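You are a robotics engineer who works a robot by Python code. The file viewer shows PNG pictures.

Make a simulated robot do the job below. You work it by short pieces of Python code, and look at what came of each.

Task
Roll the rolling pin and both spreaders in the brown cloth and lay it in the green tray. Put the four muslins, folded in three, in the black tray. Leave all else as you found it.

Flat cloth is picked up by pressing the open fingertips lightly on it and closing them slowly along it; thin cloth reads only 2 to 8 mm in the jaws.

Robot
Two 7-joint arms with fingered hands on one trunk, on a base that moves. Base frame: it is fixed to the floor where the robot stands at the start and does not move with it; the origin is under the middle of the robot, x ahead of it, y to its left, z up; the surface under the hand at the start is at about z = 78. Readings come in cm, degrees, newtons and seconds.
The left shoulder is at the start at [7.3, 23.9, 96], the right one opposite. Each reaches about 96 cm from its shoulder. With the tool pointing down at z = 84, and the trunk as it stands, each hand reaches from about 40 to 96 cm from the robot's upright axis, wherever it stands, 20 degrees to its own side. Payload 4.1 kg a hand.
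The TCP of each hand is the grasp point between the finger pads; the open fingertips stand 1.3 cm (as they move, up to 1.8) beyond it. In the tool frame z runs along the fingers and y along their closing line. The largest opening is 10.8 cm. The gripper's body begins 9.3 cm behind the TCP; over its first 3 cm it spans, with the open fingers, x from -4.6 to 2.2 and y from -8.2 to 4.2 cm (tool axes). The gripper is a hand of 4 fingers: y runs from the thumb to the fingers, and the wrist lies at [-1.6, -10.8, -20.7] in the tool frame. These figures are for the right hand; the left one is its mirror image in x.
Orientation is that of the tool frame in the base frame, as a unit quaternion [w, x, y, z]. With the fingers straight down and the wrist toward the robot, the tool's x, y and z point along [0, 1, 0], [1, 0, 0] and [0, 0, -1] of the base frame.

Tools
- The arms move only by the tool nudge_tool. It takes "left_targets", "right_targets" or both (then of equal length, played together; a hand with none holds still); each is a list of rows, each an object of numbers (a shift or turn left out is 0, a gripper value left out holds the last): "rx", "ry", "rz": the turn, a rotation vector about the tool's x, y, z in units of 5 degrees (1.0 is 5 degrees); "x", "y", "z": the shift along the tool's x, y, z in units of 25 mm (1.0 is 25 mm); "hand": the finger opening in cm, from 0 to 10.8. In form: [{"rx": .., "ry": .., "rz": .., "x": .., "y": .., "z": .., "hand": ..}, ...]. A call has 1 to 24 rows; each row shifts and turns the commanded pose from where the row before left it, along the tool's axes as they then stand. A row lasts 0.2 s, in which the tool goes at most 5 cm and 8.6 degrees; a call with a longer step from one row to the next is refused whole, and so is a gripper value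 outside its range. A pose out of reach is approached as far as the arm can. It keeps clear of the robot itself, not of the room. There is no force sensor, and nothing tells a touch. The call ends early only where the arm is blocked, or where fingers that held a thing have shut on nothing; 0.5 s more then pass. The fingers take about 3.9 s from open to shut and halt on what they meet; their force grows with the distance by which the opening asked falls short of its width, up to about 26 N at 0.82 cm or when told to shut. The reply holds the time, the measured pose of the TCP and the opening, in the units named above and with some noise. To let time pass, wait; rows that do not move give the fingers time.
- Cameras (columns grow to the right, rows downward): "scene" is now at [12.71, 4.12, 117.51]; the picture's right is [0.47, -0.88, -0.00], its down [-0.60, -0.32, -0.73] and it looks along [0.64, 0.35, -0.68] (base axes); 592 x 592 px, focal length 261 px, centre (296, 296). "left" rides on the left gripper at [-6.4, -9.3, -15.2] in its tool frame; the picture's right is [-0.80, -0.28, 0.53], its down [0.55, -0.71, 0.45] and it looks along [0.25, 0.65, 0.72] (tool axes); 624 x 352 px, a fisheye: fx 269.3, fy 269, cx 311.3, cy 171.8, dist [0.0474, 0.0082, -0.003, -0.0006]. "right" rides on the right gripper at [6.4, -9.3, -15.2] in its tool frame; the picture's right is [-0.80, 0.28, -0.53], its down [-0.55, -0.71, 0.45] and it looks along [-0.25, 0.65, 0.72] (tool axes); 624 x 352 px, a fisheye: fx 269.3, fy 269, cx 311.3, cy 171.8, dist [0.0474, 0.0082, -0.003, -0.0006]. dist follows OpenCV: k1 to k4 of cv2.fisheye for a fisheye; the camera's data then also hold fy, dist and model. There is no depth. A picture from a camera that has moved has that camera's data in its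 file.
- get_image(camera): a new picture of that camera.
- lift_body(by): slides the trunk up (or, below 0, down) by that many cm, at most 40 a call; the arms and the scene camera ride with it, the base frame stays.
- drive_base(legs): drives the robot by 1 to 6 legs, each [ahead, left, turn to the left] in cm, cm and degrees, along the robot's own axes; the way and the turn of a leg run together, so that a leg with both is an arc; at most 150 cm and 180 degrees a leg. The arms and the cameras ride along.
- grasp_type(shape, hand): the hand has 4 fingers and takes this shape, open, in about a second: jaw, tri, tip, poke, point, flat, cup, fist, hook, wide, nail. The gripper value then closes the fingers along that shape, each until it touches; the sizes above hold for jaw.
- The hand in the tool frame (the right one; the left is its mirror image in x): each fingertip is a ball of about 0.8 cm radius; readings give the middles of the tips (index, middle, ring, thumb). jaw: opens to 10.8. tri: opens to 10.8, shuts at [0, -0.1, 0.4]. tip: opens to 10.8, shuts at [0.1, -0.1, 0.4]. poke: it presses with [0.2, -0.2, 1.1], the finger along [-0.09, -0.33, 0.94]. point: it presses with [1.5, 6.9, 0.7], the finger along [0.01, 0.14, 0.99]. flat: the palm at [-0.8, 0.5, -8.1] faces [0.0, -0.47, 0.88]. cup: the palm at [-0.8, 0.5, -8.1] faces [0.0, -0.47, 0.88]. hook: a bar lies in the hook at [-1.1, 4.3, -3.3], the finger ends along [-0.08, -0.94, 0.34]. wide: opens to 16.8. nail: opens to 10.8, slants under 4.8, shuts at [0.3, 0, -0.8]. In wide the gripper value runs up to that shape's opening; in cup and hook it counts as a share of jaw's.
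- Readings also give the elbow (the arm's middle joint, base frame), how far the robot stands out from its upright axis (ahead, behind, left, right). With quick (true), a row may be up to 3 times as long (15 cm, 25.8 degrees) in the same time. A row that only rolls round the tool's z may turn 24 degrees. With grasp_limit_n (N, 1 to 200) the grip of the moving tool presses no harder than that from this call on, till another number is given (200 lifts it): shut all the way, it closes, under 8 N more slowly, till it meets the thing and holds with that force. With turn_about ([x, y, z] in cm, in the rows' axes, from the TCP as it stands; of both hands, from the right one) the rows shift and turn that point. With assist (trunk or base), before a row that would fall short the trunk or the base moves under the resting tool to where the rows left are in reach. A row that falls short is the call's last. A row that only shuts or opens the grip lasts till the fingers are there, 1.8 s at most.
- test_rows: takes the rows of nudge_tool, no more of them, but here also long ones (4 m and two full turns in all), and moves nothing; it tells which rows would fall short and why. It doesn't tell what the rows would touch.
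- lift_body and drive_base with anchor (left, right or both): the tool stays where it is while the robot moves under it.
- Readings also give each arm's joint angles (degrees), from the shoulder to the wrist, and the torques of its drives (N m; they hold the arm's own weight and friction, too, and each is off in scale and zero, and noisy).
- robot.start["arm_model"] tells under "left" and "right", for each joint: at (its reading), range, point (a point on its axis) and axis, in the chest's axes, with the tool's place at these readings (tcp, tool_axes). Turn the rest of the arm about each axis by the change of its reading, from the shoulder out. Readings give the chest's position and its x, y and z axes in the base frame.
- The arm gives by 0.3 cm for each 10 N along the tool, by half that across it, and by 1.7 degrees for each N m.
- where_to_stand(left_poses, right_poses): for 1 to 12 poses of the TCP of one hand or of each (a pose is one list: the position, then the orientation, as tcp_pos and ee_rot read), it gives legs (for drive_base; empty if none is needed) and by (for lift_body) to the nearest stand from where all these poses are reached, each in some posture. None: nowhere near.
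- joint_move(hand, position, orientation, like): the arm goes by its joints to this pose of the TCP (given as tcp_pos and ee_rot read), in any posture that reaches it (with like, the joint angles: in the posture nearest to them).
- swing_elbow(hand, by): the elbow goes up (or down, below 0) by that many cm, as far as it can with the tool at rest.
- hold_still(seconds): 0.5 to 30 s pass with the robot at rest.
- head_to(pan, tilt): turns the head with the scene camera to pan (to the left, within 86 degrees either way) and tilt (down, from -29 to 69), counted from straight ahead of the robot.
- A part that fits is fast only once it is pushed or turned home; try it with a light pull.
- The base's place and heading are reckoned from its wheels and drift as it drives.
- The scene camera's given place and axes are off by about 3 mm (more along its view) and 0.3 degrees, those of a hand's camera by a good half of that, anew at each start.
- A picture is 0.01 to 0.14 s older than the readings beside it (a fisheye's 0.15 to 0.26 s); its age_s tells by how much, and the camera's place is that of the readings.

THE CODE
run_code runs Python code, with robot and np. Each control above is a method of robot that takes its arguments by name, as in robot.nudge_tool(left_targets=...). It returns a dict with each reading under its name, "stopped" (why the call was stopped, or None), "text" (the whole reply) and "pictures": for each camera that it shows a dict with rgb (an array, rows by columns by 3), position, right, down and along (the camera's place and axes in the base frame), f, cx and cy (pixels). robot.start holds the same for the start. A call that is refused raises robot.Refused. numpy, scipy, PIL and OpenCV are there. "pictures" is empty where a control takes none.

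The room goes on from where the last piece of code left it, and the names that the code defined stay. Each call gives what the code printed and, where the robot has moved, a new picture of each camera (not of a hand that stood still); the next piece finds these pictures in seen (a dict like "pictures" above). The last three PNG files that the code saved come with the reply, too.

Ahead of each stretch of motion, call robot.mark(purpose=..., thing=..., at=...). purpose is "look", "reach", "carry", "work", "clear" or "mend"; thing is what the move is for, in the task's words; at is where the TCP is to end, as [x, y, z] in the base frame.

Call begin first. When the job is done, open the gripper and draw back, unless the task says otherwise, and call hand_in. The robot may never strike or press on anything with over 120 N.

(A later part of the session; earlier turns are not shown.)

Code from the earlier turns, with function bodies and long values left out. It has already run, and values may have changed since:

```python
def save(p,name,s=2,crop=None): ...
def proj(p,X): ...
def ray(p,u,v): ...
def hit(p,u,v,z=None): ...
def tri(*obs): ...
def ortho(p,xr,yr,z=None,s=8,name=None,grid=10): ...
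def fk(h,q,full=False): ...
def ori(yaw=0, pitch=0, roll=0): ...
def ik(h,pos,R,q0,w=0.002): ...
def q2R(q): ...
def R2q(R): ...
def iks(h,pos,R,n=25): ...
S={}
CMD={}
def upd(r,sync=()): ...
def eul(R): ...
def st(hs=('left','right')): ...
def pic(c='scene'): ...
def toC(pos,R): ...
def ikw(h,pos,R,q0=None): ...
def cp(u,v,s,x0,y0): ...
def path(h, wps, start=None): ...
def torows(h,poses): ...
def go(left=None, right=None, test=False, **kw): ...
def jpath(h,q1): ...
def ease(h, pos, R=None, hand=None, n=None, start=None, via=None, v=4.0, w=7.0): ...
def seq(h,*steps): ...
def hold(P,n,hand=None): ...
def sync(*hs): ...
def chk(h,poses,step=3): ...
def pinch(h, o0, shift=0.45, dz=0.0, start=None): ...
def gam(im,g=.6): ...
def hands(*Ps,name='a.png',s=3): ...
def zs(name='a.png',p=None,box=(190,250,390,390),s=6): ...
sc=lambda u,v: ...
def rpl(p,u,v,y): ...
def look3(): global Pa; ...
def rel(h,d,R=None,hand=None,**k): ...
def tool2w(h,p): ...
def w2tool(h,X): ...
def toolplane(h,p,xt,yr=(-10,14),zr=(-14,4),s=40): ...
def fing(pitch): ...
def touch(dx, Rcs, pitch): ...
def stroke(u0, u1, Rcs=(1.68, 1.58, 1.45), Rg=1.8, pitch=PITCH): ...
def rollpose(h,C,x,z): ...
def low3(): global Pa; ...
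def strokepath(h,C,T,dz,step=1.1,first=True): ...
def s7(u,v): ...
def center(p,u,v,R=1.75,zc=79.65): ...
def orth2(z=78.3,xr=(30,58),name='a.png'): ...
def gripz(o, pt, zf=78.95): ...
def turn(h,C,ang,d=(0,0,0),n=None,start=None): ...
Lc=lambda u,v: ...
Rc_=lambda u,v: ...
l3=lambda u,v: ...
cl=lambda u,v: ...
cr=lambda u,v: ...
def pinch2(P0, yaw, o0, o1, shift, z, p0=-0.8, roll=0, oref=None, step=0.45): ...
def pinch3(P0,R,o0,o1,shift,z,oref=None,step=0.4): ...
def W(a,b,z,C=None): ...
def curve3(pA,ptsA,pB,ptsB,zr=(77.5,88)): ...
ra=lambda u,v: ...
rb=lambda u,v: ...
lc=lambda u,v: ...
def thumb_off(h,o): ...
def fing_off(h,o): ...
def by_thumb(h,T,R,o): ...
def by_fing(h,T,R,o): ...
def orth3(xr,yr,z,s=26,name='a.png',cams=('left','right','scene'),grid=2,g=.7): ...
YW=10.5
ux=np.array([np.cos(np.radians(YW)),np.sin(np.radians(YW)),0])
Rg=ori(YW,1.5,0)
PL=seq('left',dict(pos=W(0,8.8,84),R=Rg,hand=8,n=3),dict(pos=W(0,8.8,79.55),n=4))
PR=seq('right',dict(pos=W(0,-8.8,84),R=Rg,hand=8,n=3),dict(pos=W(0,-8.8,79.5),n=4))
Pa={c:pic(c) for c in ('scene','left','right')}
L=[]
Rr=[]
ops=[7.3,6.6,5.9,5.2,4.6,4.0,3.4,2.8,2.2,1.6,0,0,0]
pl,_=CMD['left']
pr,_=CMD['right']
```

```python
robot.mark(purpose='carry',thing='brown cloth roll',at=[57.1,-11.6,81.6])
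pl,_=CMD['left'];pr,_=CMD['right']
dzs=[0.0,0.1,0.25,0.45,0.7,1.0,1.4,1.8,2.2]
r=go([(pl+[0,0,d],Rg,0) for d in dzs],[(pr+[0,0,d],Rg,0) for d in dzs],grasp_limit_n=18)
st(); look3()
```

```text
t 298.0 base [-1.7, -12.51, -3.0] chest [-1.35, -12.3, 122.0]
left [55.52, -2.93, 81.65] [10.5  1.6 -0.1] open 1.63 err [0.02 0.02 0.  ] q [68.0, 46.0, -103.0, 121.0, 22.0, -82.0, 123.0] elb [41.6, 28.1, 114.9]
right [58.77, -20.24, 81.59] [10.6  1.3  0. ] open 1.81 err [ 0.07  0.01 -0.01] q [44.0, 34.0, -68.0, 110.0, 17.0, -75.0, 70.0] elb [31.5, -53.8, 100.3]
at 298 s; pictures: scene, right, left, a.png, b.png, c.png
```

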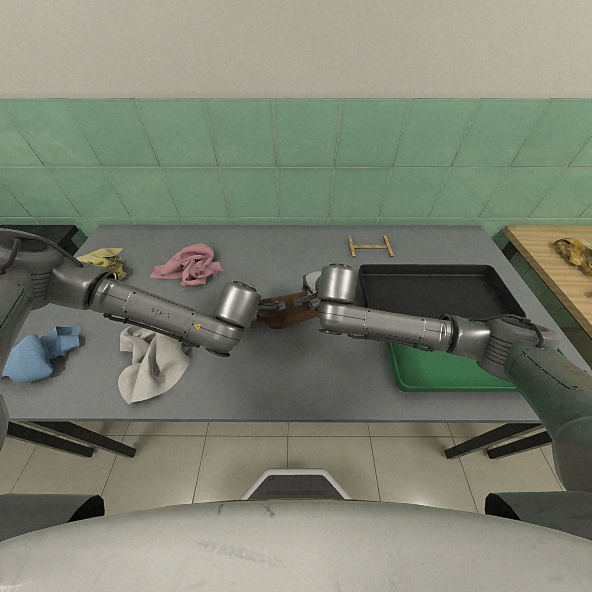

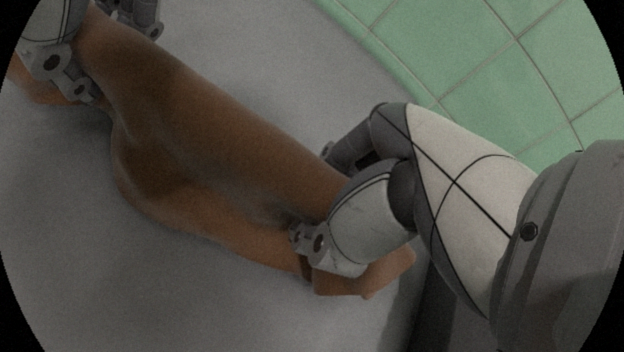

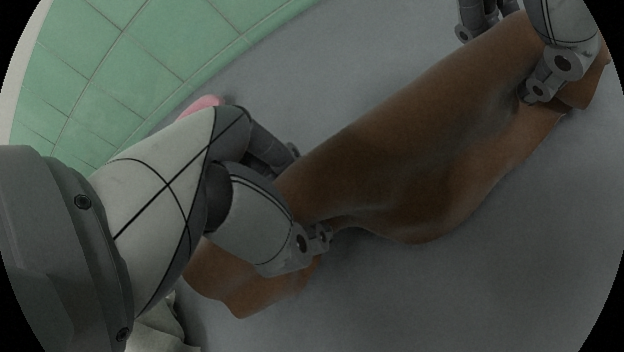

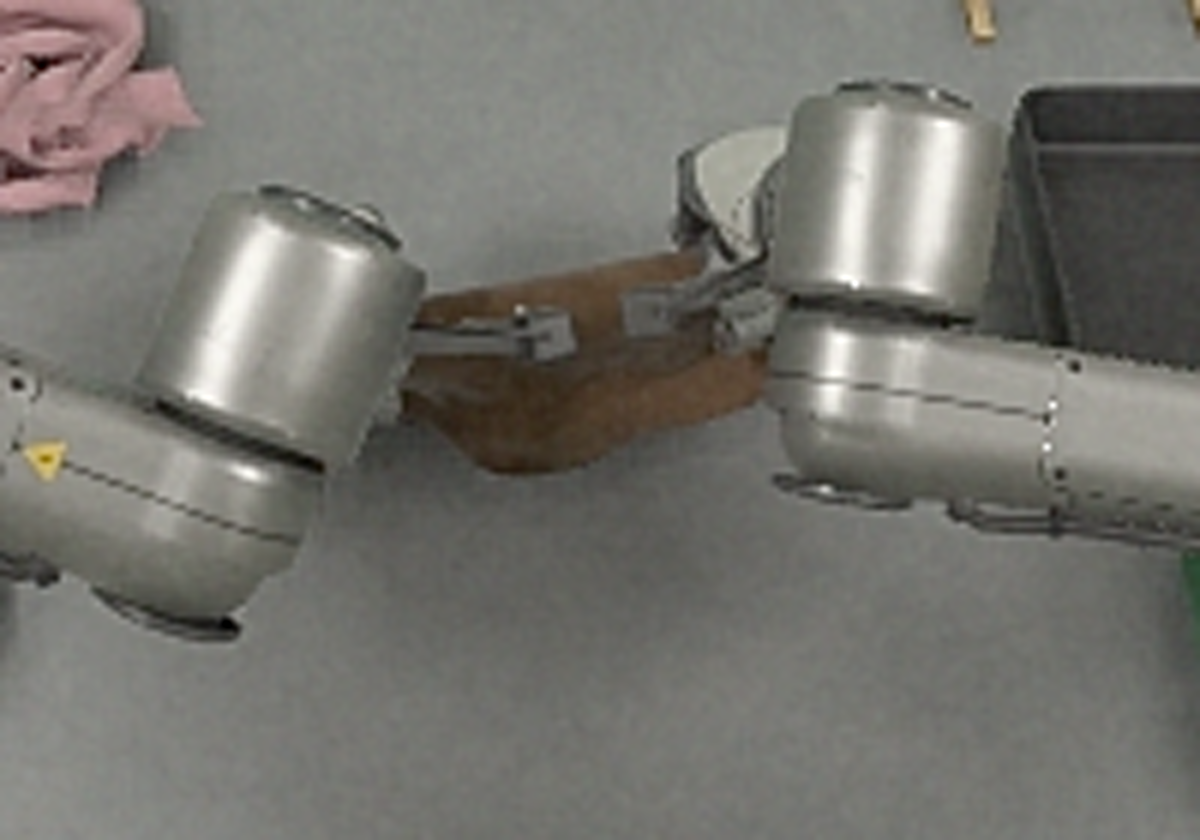

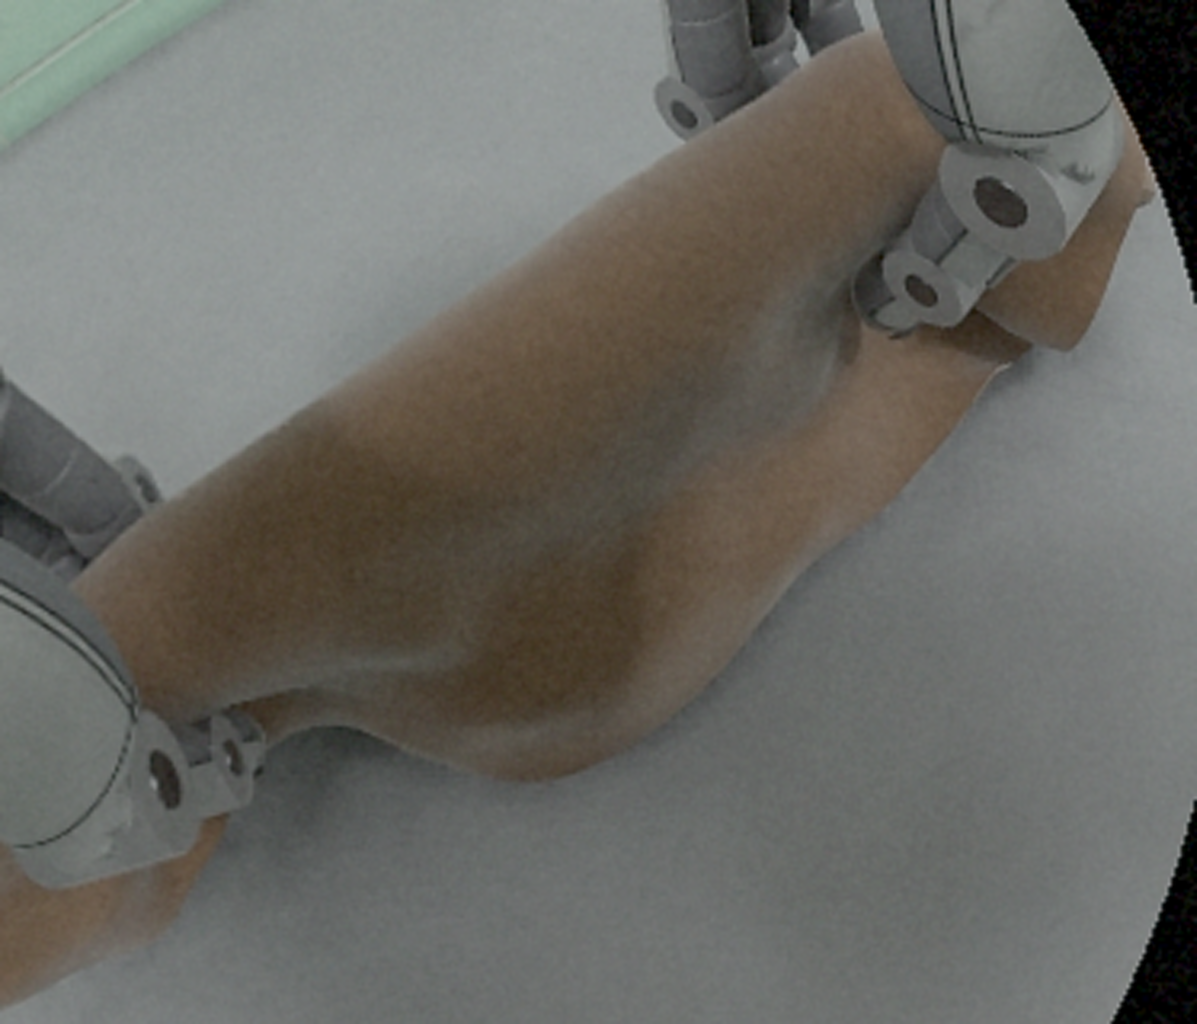

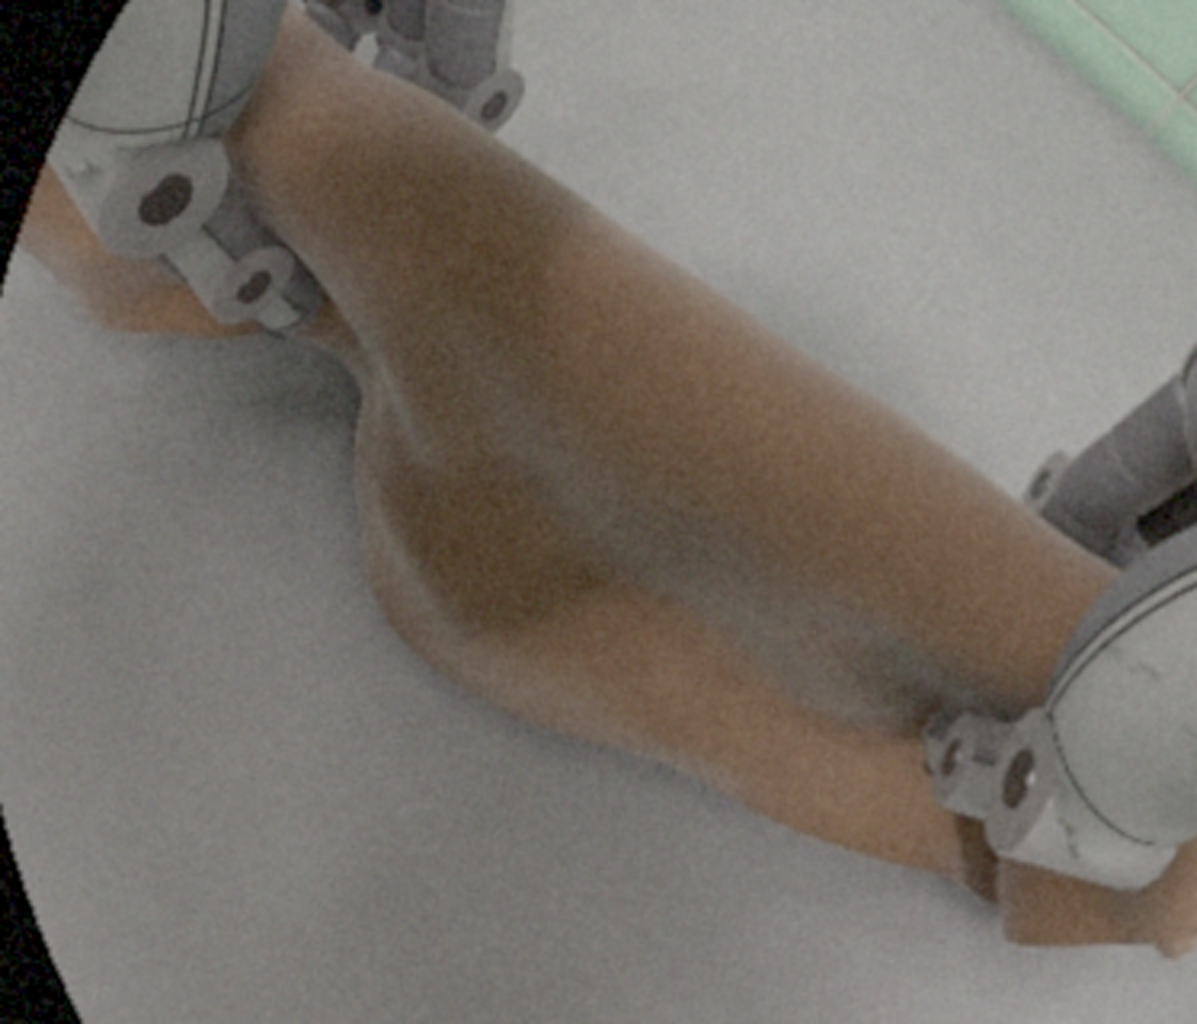

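```python
def pair(C,yaw,pitch,b=8.8):
    a=np.radians(yaw); v=np.array([-np.sin(a),np.cos(a),0]); R=ori(yaw,pitch,0); C=np.array(C,float)
    return (C+b*v,R),(C-b*v,R)
def pairpath(keys,b=8.8,hand=None):
    # keys: list of (C,yaw,pitch,n); linear interpolation
    L=[];Rr=[]
    for (C0_,y0,p0,_),(C1,y1,p1,n) in zip(keys[:-1],keys[1:]):
        for i in range(1,n+1):
            s=i/n; l,r_=pair(np.array(C0_)*(1-s)+np.array(C1)*s,y0+(y1-y0)*s,p0+(p1-p0)*s,b)
            L.append((*l,hand)); Rr.append((*r_,hand))
    return L,Rr
Cc=(CMD['left'][0]+CMD['right'][0])/2; print(Cc,np.linalg.norm(CMD['left'][0]-CMD['right'][0])/2)
bb=np.linalg.norm(CMD['left'][0]-CMD['right'][0])/2
L,Rr=pairpath([(Cc,10.5,1.5,0),(Cc+[0,0,1.5],10.3,1.5,2),(Cc+[-0.5,-1,6],5,1,4),((55.5,-15,90.5),-2.3,0,4),((55.4,-15.2,91),-3,0,2)],b=bb)
print(chk('left',L,3)); print(chk('right',Rr,3))
robot.mark(purpose='carry',thing='brown cloth roll',at=[55.4,-15.2,91])
r=go(L,Rr); st(); look3()
```

```text
[ 57.1   -11.6    81.625] 8.800035511291988
left [56. -3. 84.] [70.0, 48.0, -102.0, 124.0, 25.0, -81.0, 121.0] 0.0 [ 42.  28. 117.]
left [56. -4. 88.] [74.0, 50.0, -101.0, 126.0, 28.0, -80.0, 117.0] 0.0 [ 42.  29. 119.]
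left [56. -6. 90.] [77.0, 50.0, -100.0, 127.0, 31.0, -77.0, 112.0] 0.0 [ 43.  28. 121.]
left [56. -6. 91.] [78.0, 50.0, -99.0, 128.0, 32.0, -76.0, 110.0] 0.0 [ 43.  28. 122.]
None
right [ 58. -21.  84.] [46.0, 35.0, -67.0, 113.0, 19.0, -79.0, 70.0] 0.0 [ 32. -54. 101.]
right [ 57. -21.  88.] [47.0, 36.0, -64.0, 118.0, 21.0, -86.0, 74.0] 0.0 [ 33. -54. 102.]
right [ 56. -23.  90.] [46.0, 37.0, -62.0, 123.0, 22.0, -93.0, 78.0] 0.0 [ 32. -55. 102.]
right [ 55. -24.  91.] [46.0, 38.0, -61.0, 125.0, 23.0, -97.0, 80.0] 0.0 [ 32. -56. 103.]
None
t 301.1 base [-1.7, -12.51, -3.0] chest [-1.35, -12.32, 122.01]
left [55.89, -6.42, 91.0] [-2.9 -0.2 -0. ] open 1.27 err [ 0.03 -0.01  0.  ] q [79.0, 50.0, -100.0, 128.0, 32.0, -76.0, 110.0] elb [42.6, 28.2, 122.3]
right [54.95, -24.03, 91.04] [-2.9 -0.1 -0.1] open 1.16 err [ 0.01 -0.04  0.04] q [46.0, 38.0, -61.0, 126.0, 23.0, -97.0, 80.0] elb [32.1, -55.7, 102.8]
at 301 s; pictures: scene, right, left, a.png, b.png, c.png
```

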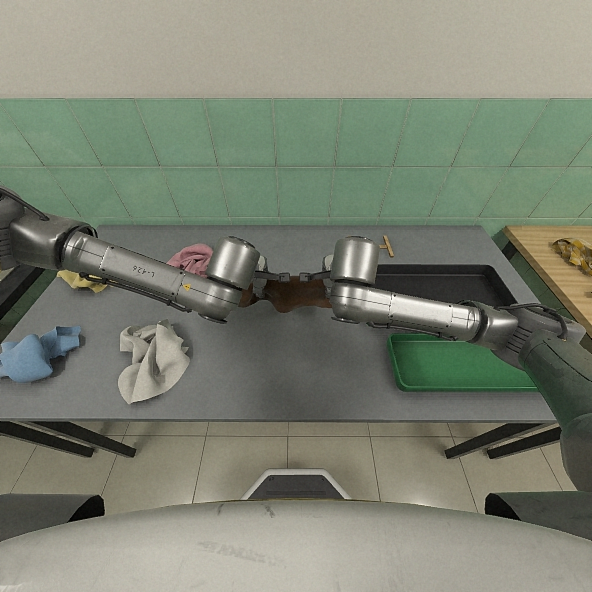

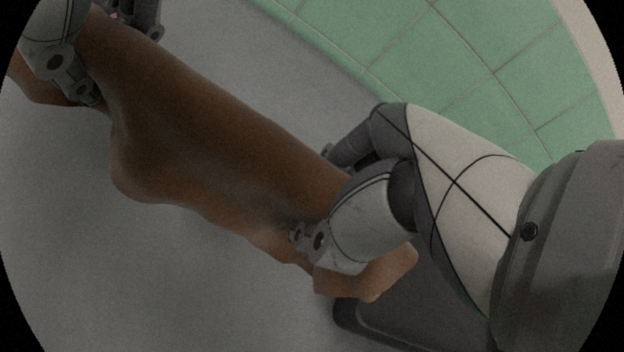

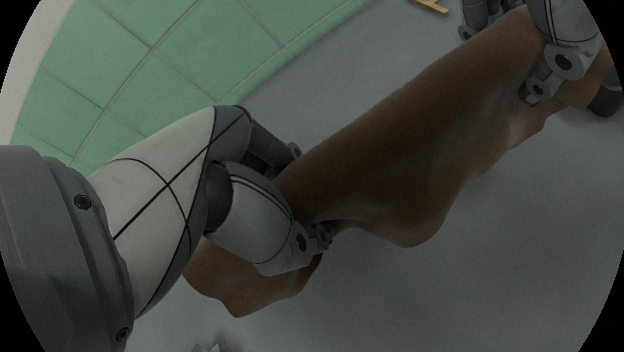

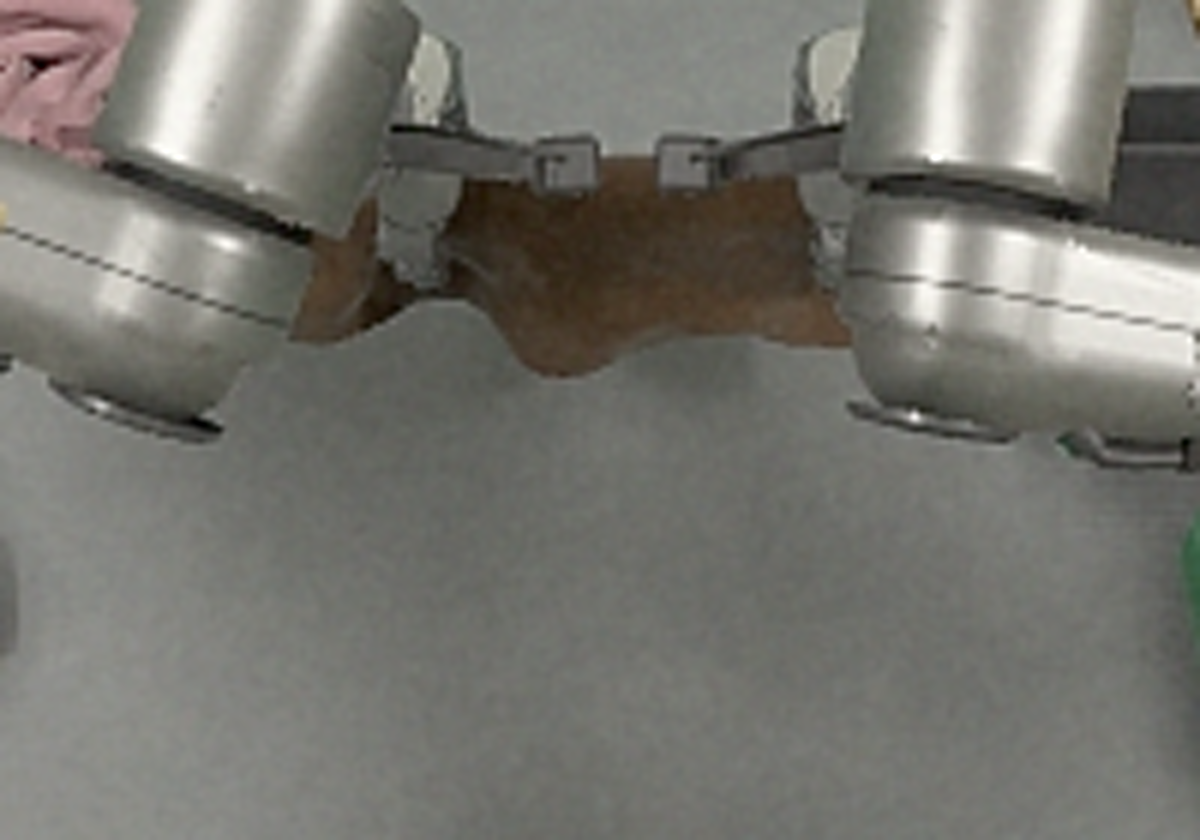

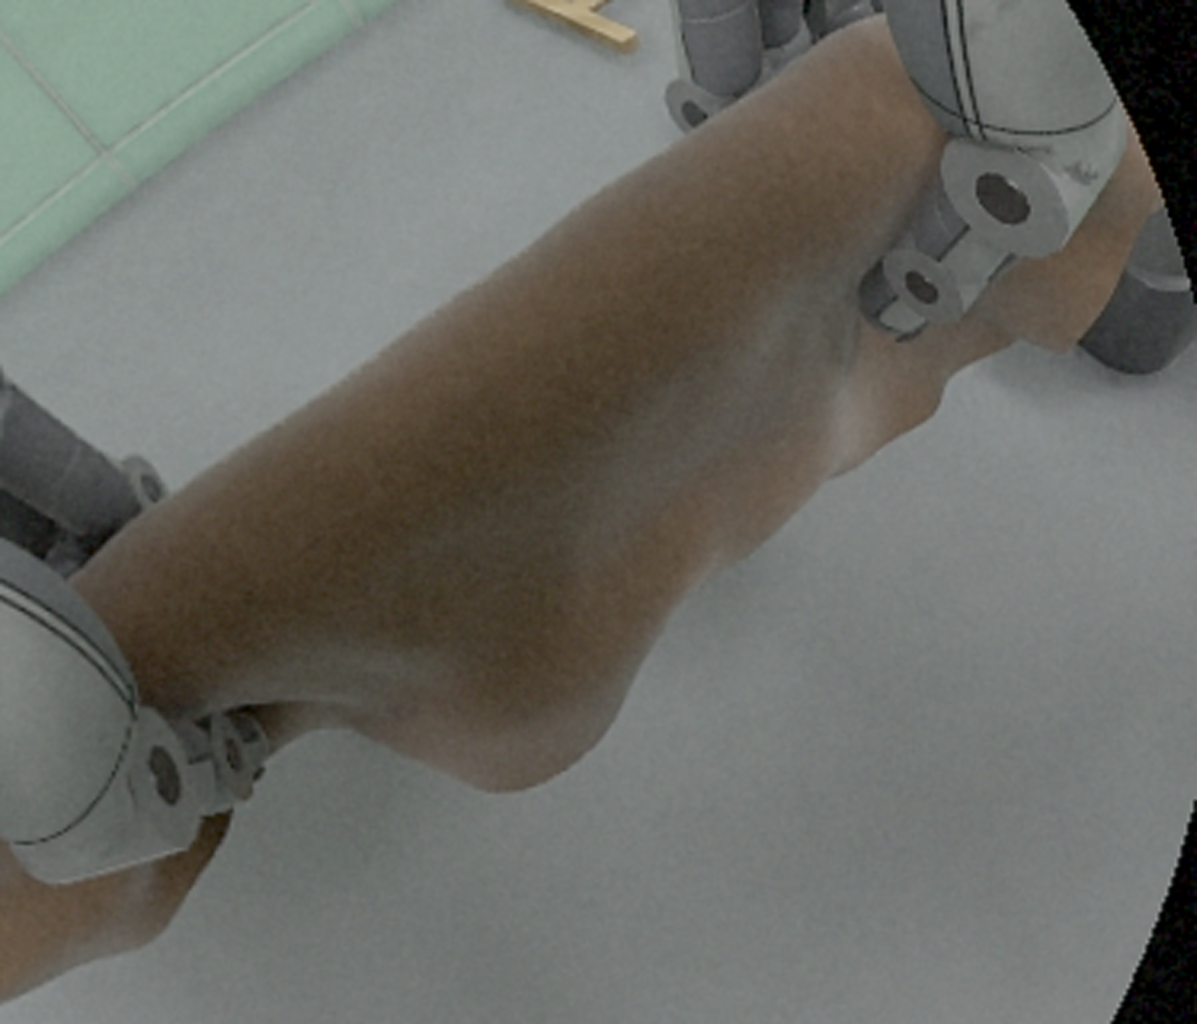

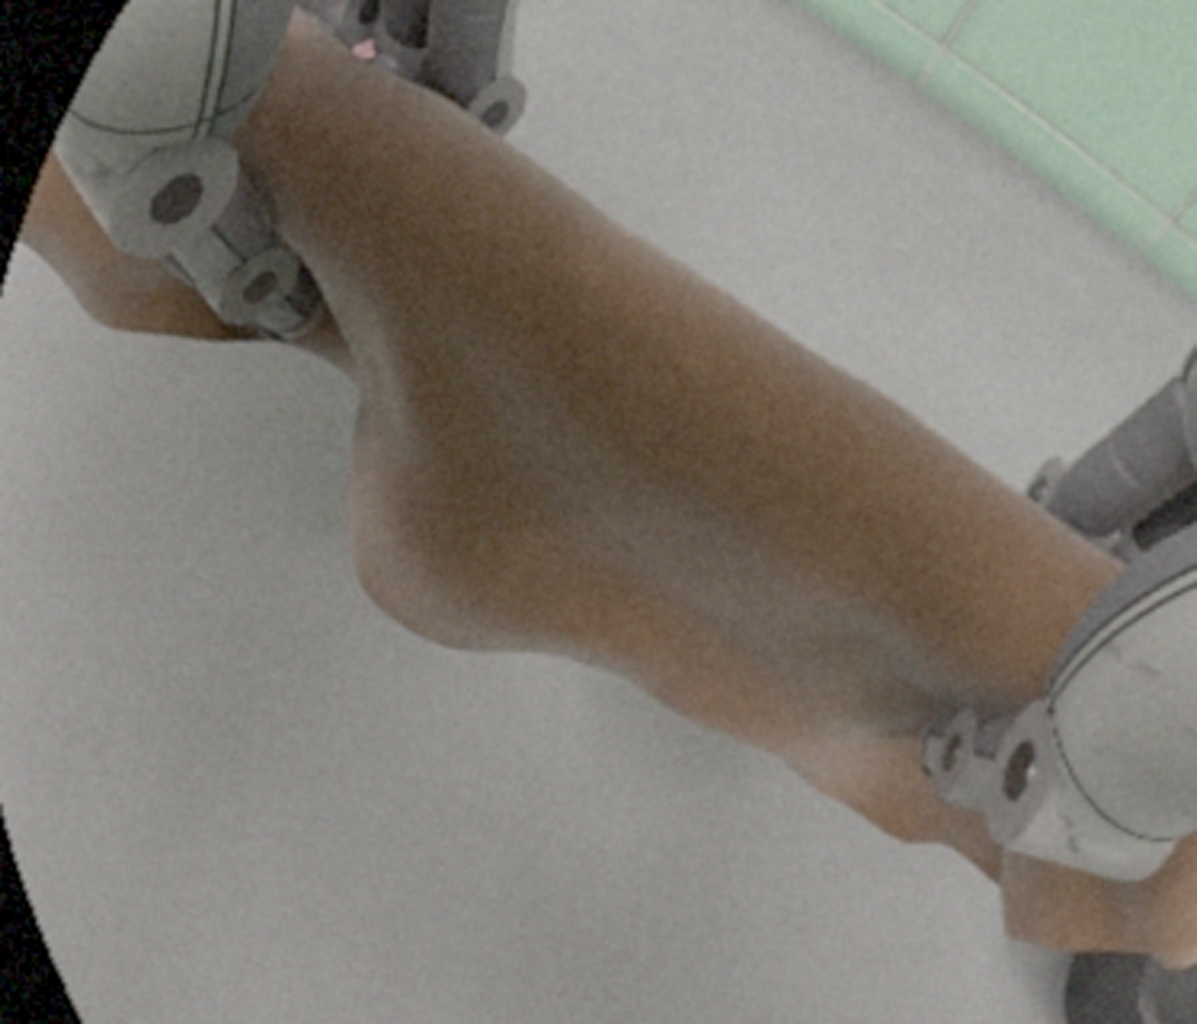

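```python
p=Pa['scene']
ortho(p,(22,82),(-95,-30),z=81,s=14,name='a.png',grid=5)
zs('b.png',p,(370,300,592,430),5)
print({k:S[k] for k in S if 'stand' in k or 'base' in k or 'out' in k})
```

```text
{'stands out': [63.0, 29.0, 51.0, 49.0], "left joints allow a turn about the tool's z of": [80.0, -50.0], "right joints allow a turn about the tool's z of": [40.0, -260.0], 'left hand out of reach, approached as far as the arm can': 'row 14 (row 14: the arm is stretched; short by 0.4 cm and 4.0 degrees)', 'right hand out of reach, approached as far as the arm can': 'row 6 (row 6: the arm is stretched; short by 0.8 cm and 0.0 degrees)'}
at 301 s; pictures: a.png, b.png
```

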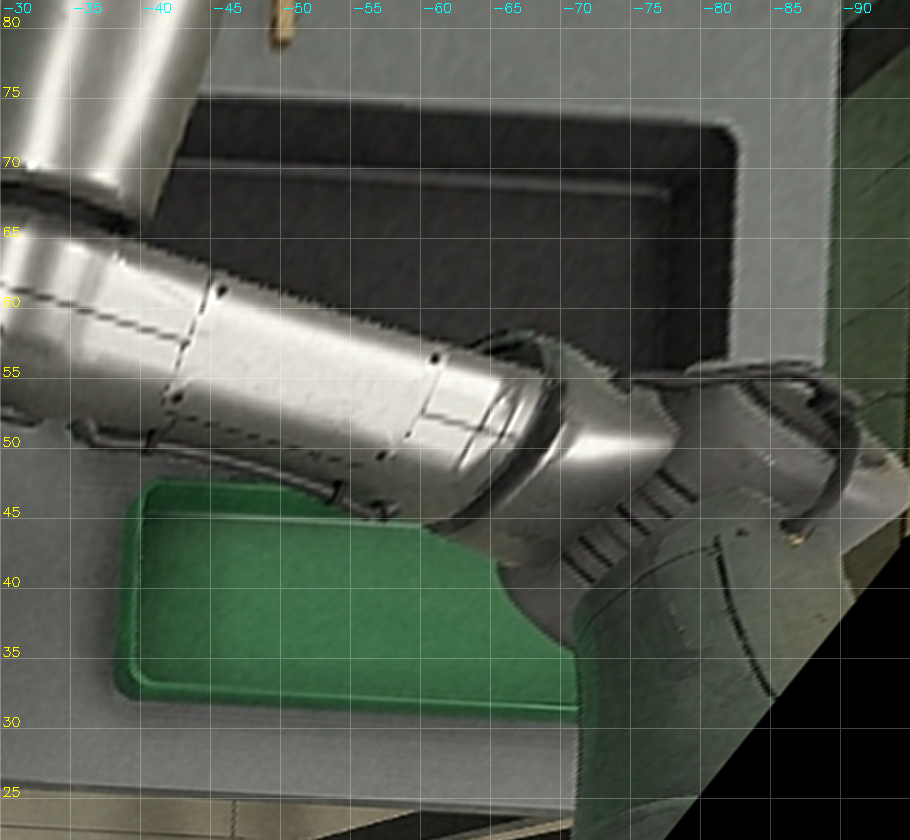

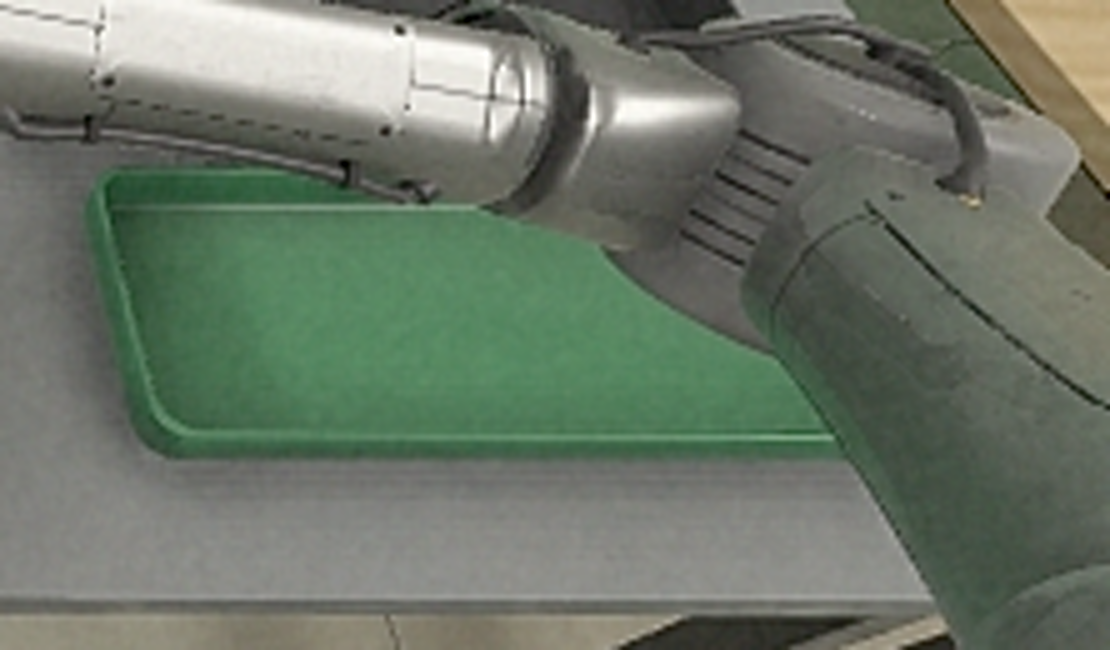

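```python
robot.mark(purpose='carry',thing='brown cloth roll',at=[43,-61,91])
r=upd(robot.drive_base(legs=[[-9.9,-46.6,0]]),('left','right')); print(r['stopped'])
st(); look3()
p=Pa['scene']
ortho(p,(22,82),(-95,-30),z=81,s=14,name='a.png',grid=5)
```

```text
None
t 312.5 base [-14.3, -58.34, -2.7] chest [-13.78, -58.68, 122.01]
left [43.46, -52.71, 90.98] [-2.8 -0.2 -0. ] open 1.27 err [0. 0. 0.] q [79.0, 50.0, -100.0, 128.0, 33.0, -76.0, 110.0] elb [30.1, -18.1, 122.3]
right [42.57, -70.34, 91.01] [-2.8 -0.1 -0.2] open 1.14 err [0. 0. 0.] q [46.0, 38.0, -61.0, 126.0, 23.0, -97.0, 80.0] elb [19.7, -102.1, 102.8]
at 313 s; pictures: scene, right, left, b.png, c.png, a.png
```

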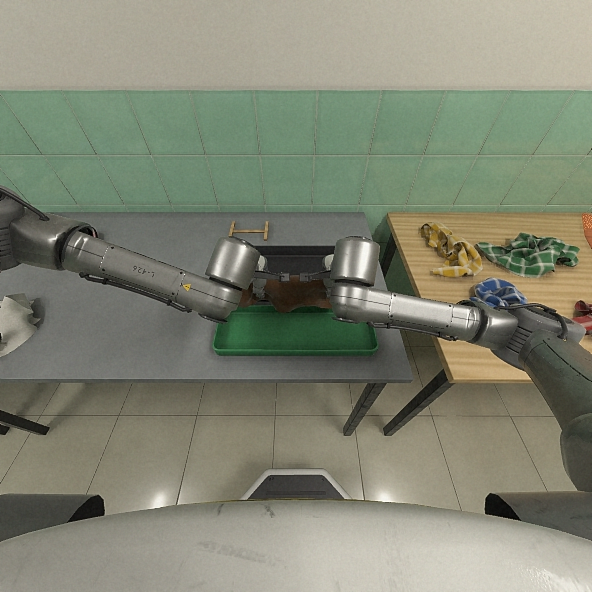

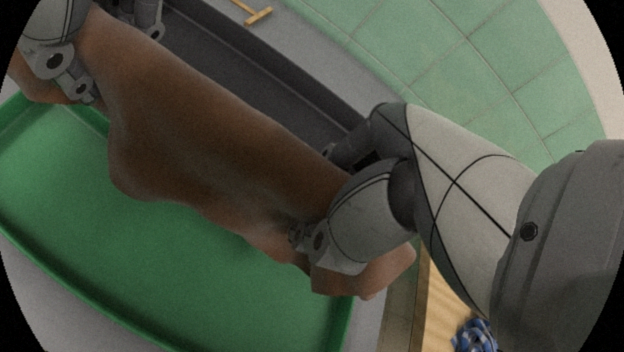

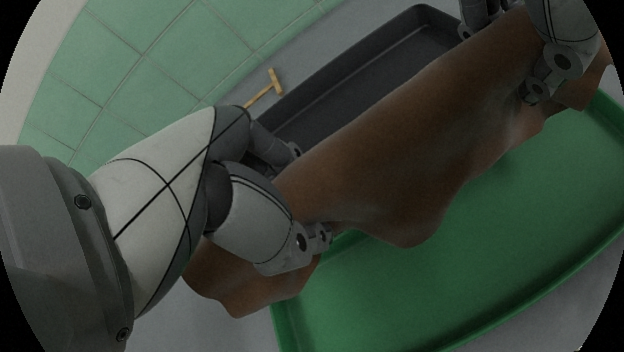

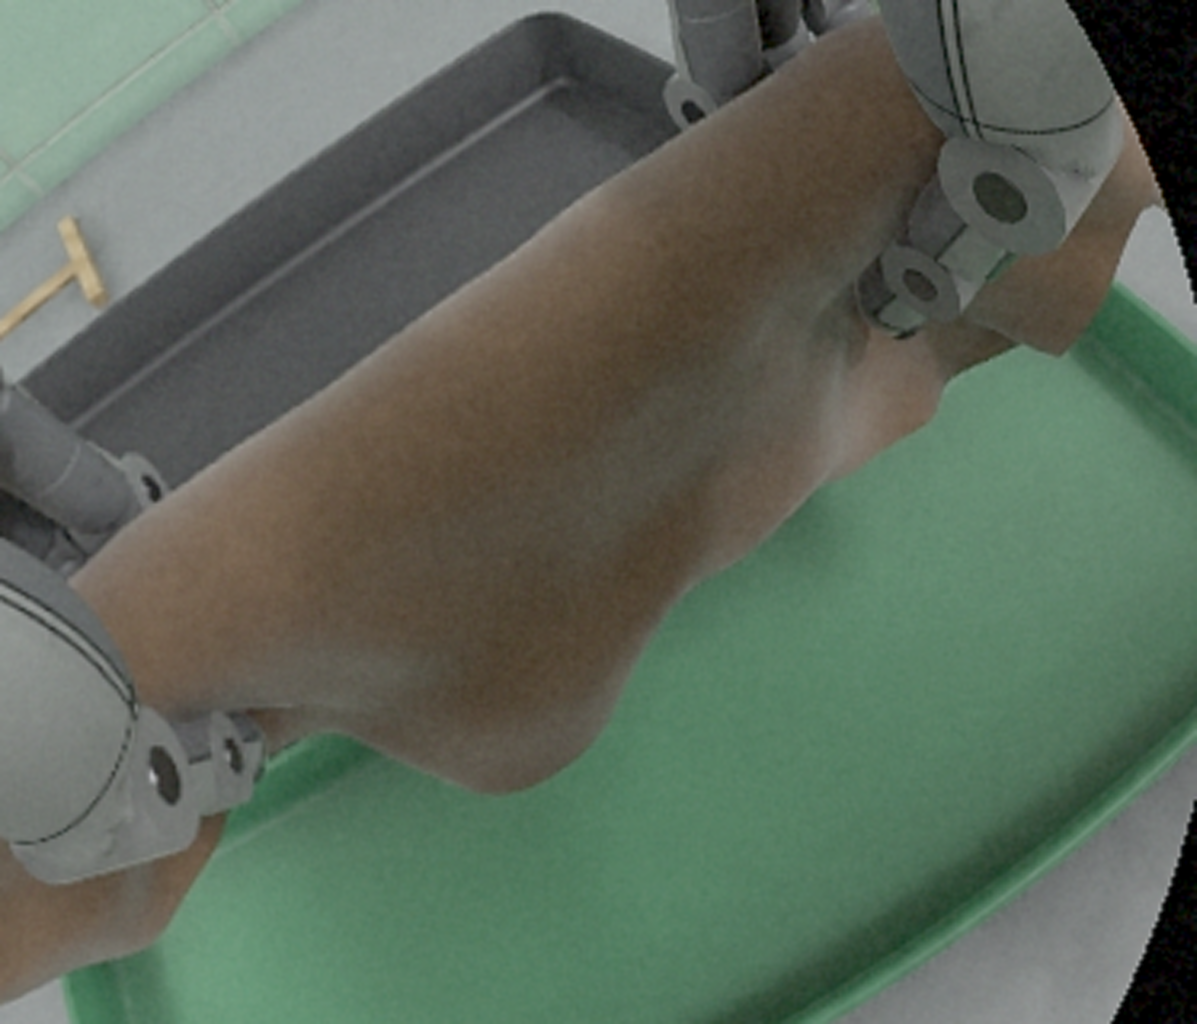

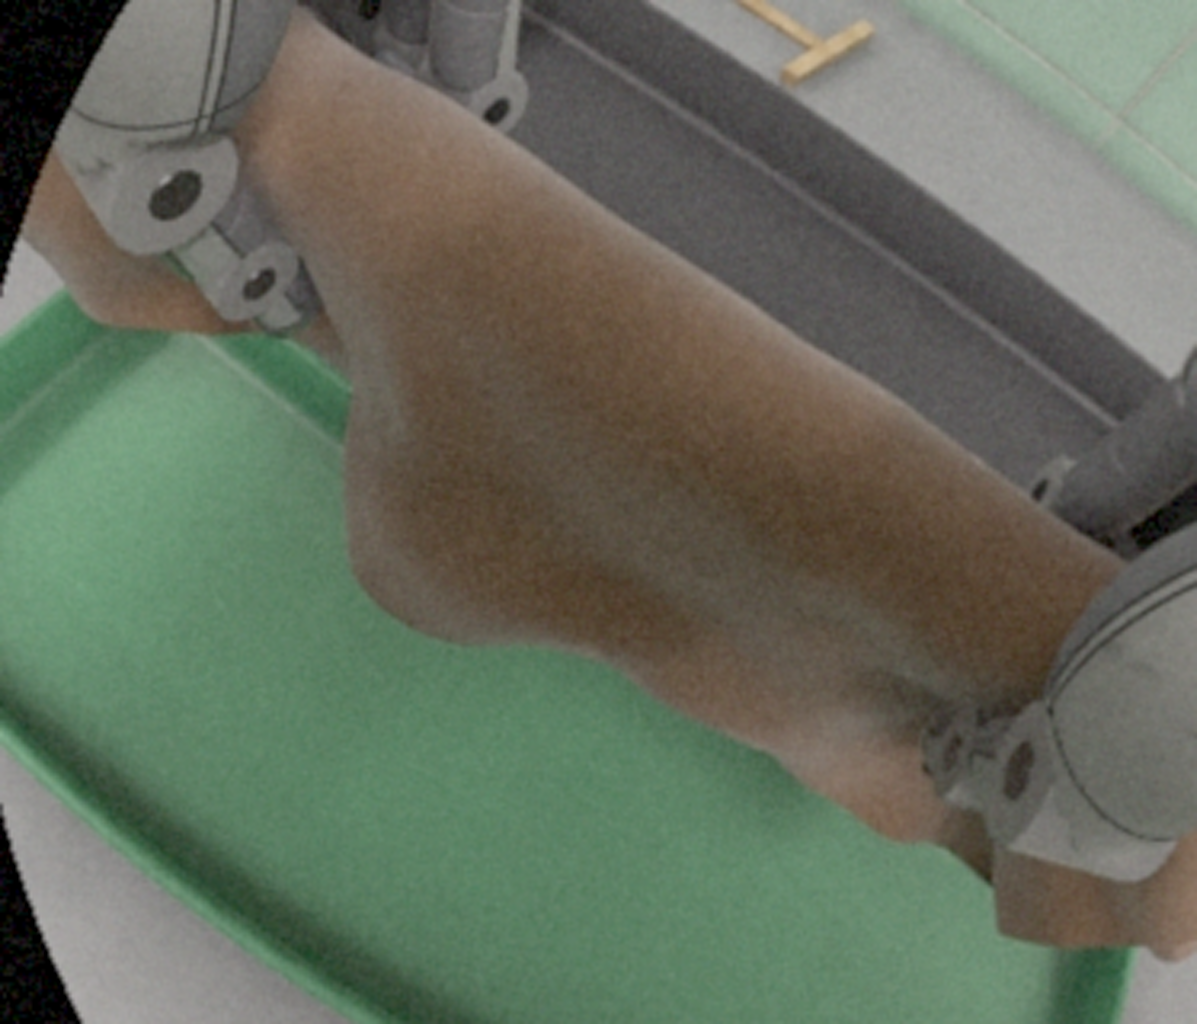

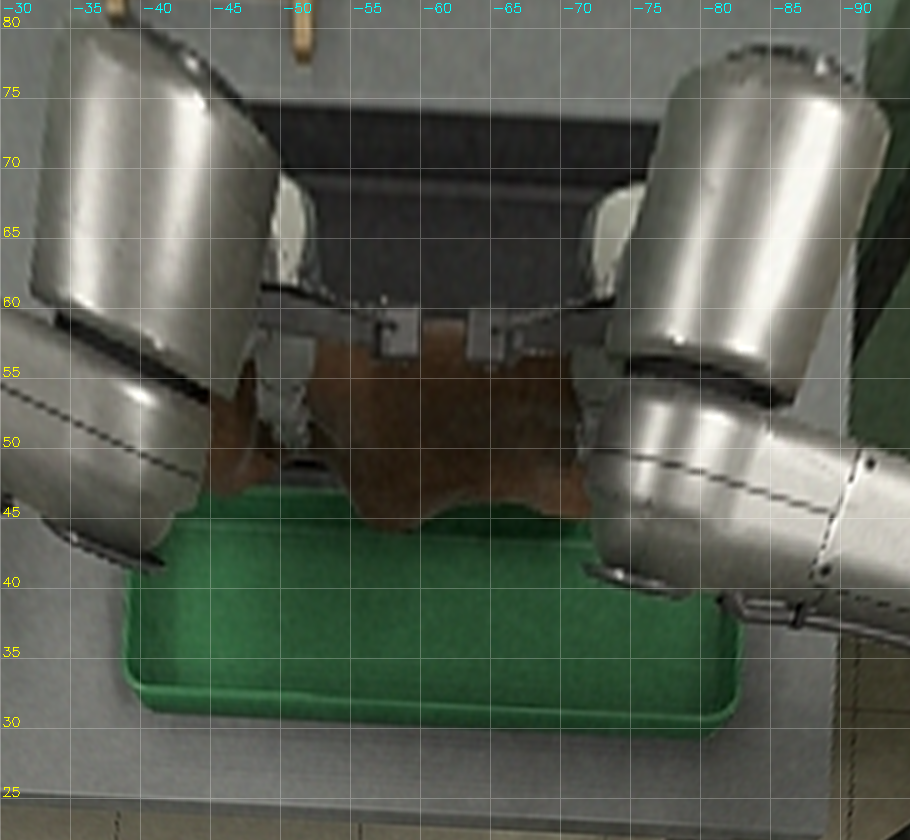

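```python
orth3((26,52),(-88,-34),81,s=14,name='a.png')
orth3((26,52),(-88,-34),78.4,s=14,name='b.png')
```

```text
at 313 s; pictures: a.png, b.png
```

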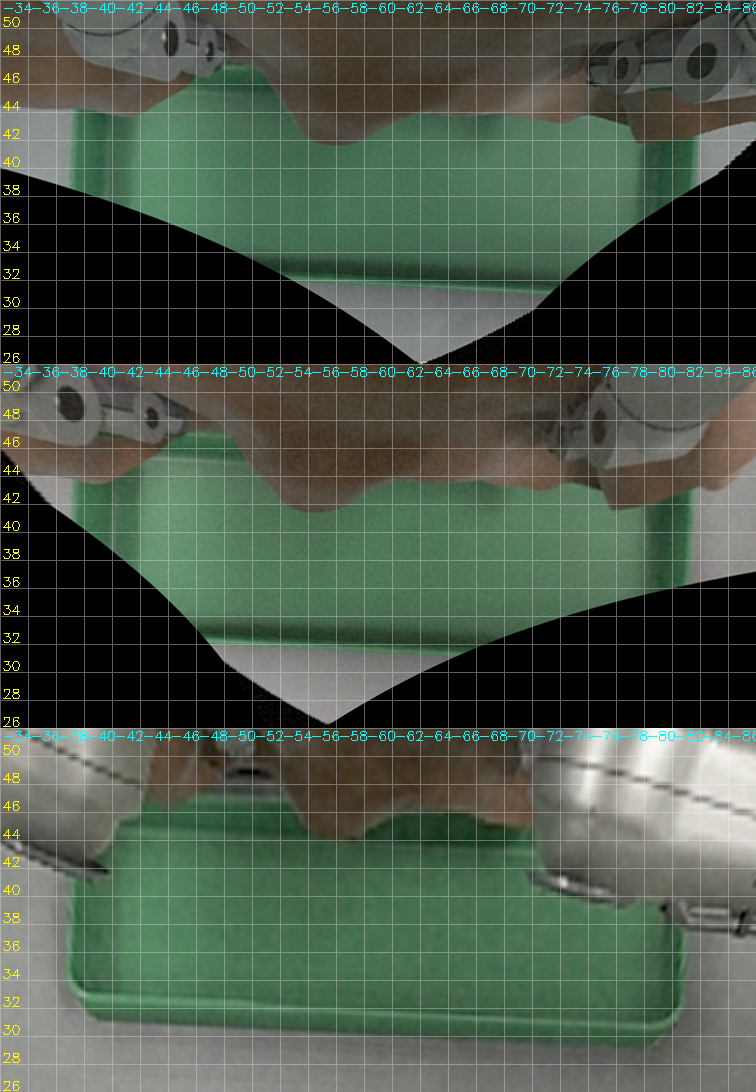

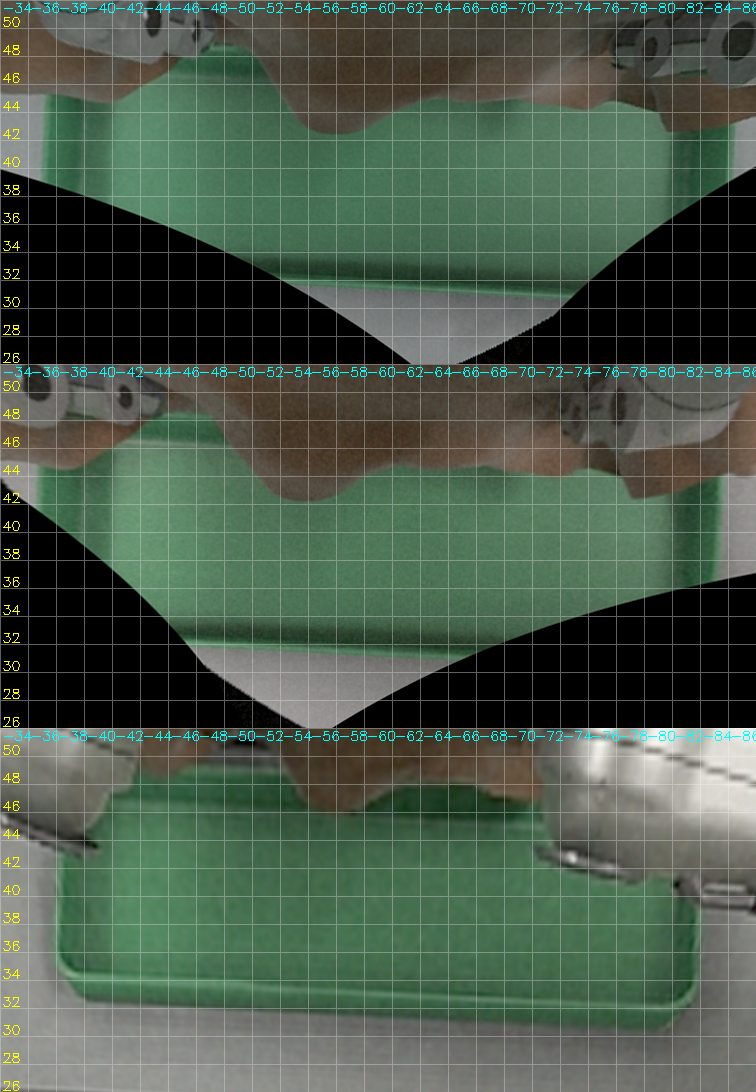

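```python
Cc=(CMD['left'][0]+CMD['right'][0])/2; bb=np.linalg.norm(CMD['left'][0]-CMD['right'][0])/2; print(Cc,bb)
yw=-2.8
L,Rr=pairpath([(Cc,yw,0,0),((43.6,-61.4,89.5),yw,0,1),((44.5,-61.3,84.5),yw,0,3),((44.4,-61.3,82.8),yw,0,2),((43.2,-61.2,82.0),yw,0,2),((41,-61.1,81.3),yw,0,3),((39.2,-61.0,80.7),yw,0,3),((38.5,-61.0,80.2),yw,0,2)],b=bb)
chk('left',L,5); chk('right',Rr,5)
robot.mark(purpose='carry',thing='brown cloth roll',at=[38.5,-61,80.2])
r=go(L,Rr); st(); look3()
```

```text
[ 43.015 -61.525  90.995] 8.826237873522333
left [ 44. -53.  90.] [77.0, 49.0, -100.0, 126.0, 31.0, -74.0, 110.0] 0.0 [ 30. -18. 121.]
left [ 45. -52.  83.] [71.0, 46.0, -103.0, 118.0, 24.0, -70.0, 111.0] 0.0 [ 30. -19. 117.]
left [ 41. -52.  81.] [69.0, 45.0, -105.0, 121.0, 20.0, -74.0, 114.0] 0.0 [ 29. -19. 115.]
left [ 39. -52.  80.] [67.0, 45.0, -106.0, 124.0, 16.0, -77.0, 116.0] 0.0 [ 29. -19. 114.]
right [ 43. -70.  90.] [46.0, 38.0, -62.0, 123.0, 22.0, -95.0, 79.0] 0.0 [  20. -102.  102.]
right [ 44. -70.  83.] [42.0, 36.0, -66.0, 115.0, 16.0, -86.0, 80.0] 0.0 [  18. -101.  100.]
right [ 41. -70.  81.] [38.0, 36.0, -68.0, 119.0, 12.0, -88.0, 82.0] 0.0 [  16. -102.   98.]
right [ 38. -70.  80.] [36.0, 36.0, -70.0, 121.0, 8.0, -89.0, 83.0] 0.0 [  15. -102.   97.]
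t 316.2 base [-14.3, -58.33, -2.7] chest [-13.85, -58.71, 122.09]
left [38.94, -52.16, 80.2] [-2.8 -0.2 -0. ] open 1.23 err [0.01 0.02 0.  ] q [66.0, 45.0, -106.0, 124.0, 16.0, -77.0, 116.0] elb [28.8, -18.4, 113.5]
right [38.05, -69.79, 80.27] [-2.8 -0.1 -0.1] open 1.12 err [-0.02  0.03  0.07] q [36.0, 36.0, -70.0, 122.0, 8.0, -90.0, 83.0] elb [14.4, -102.1, 97.2]
at 317 s; pictures: scene, right, left, a.png, b.png, c.png
```

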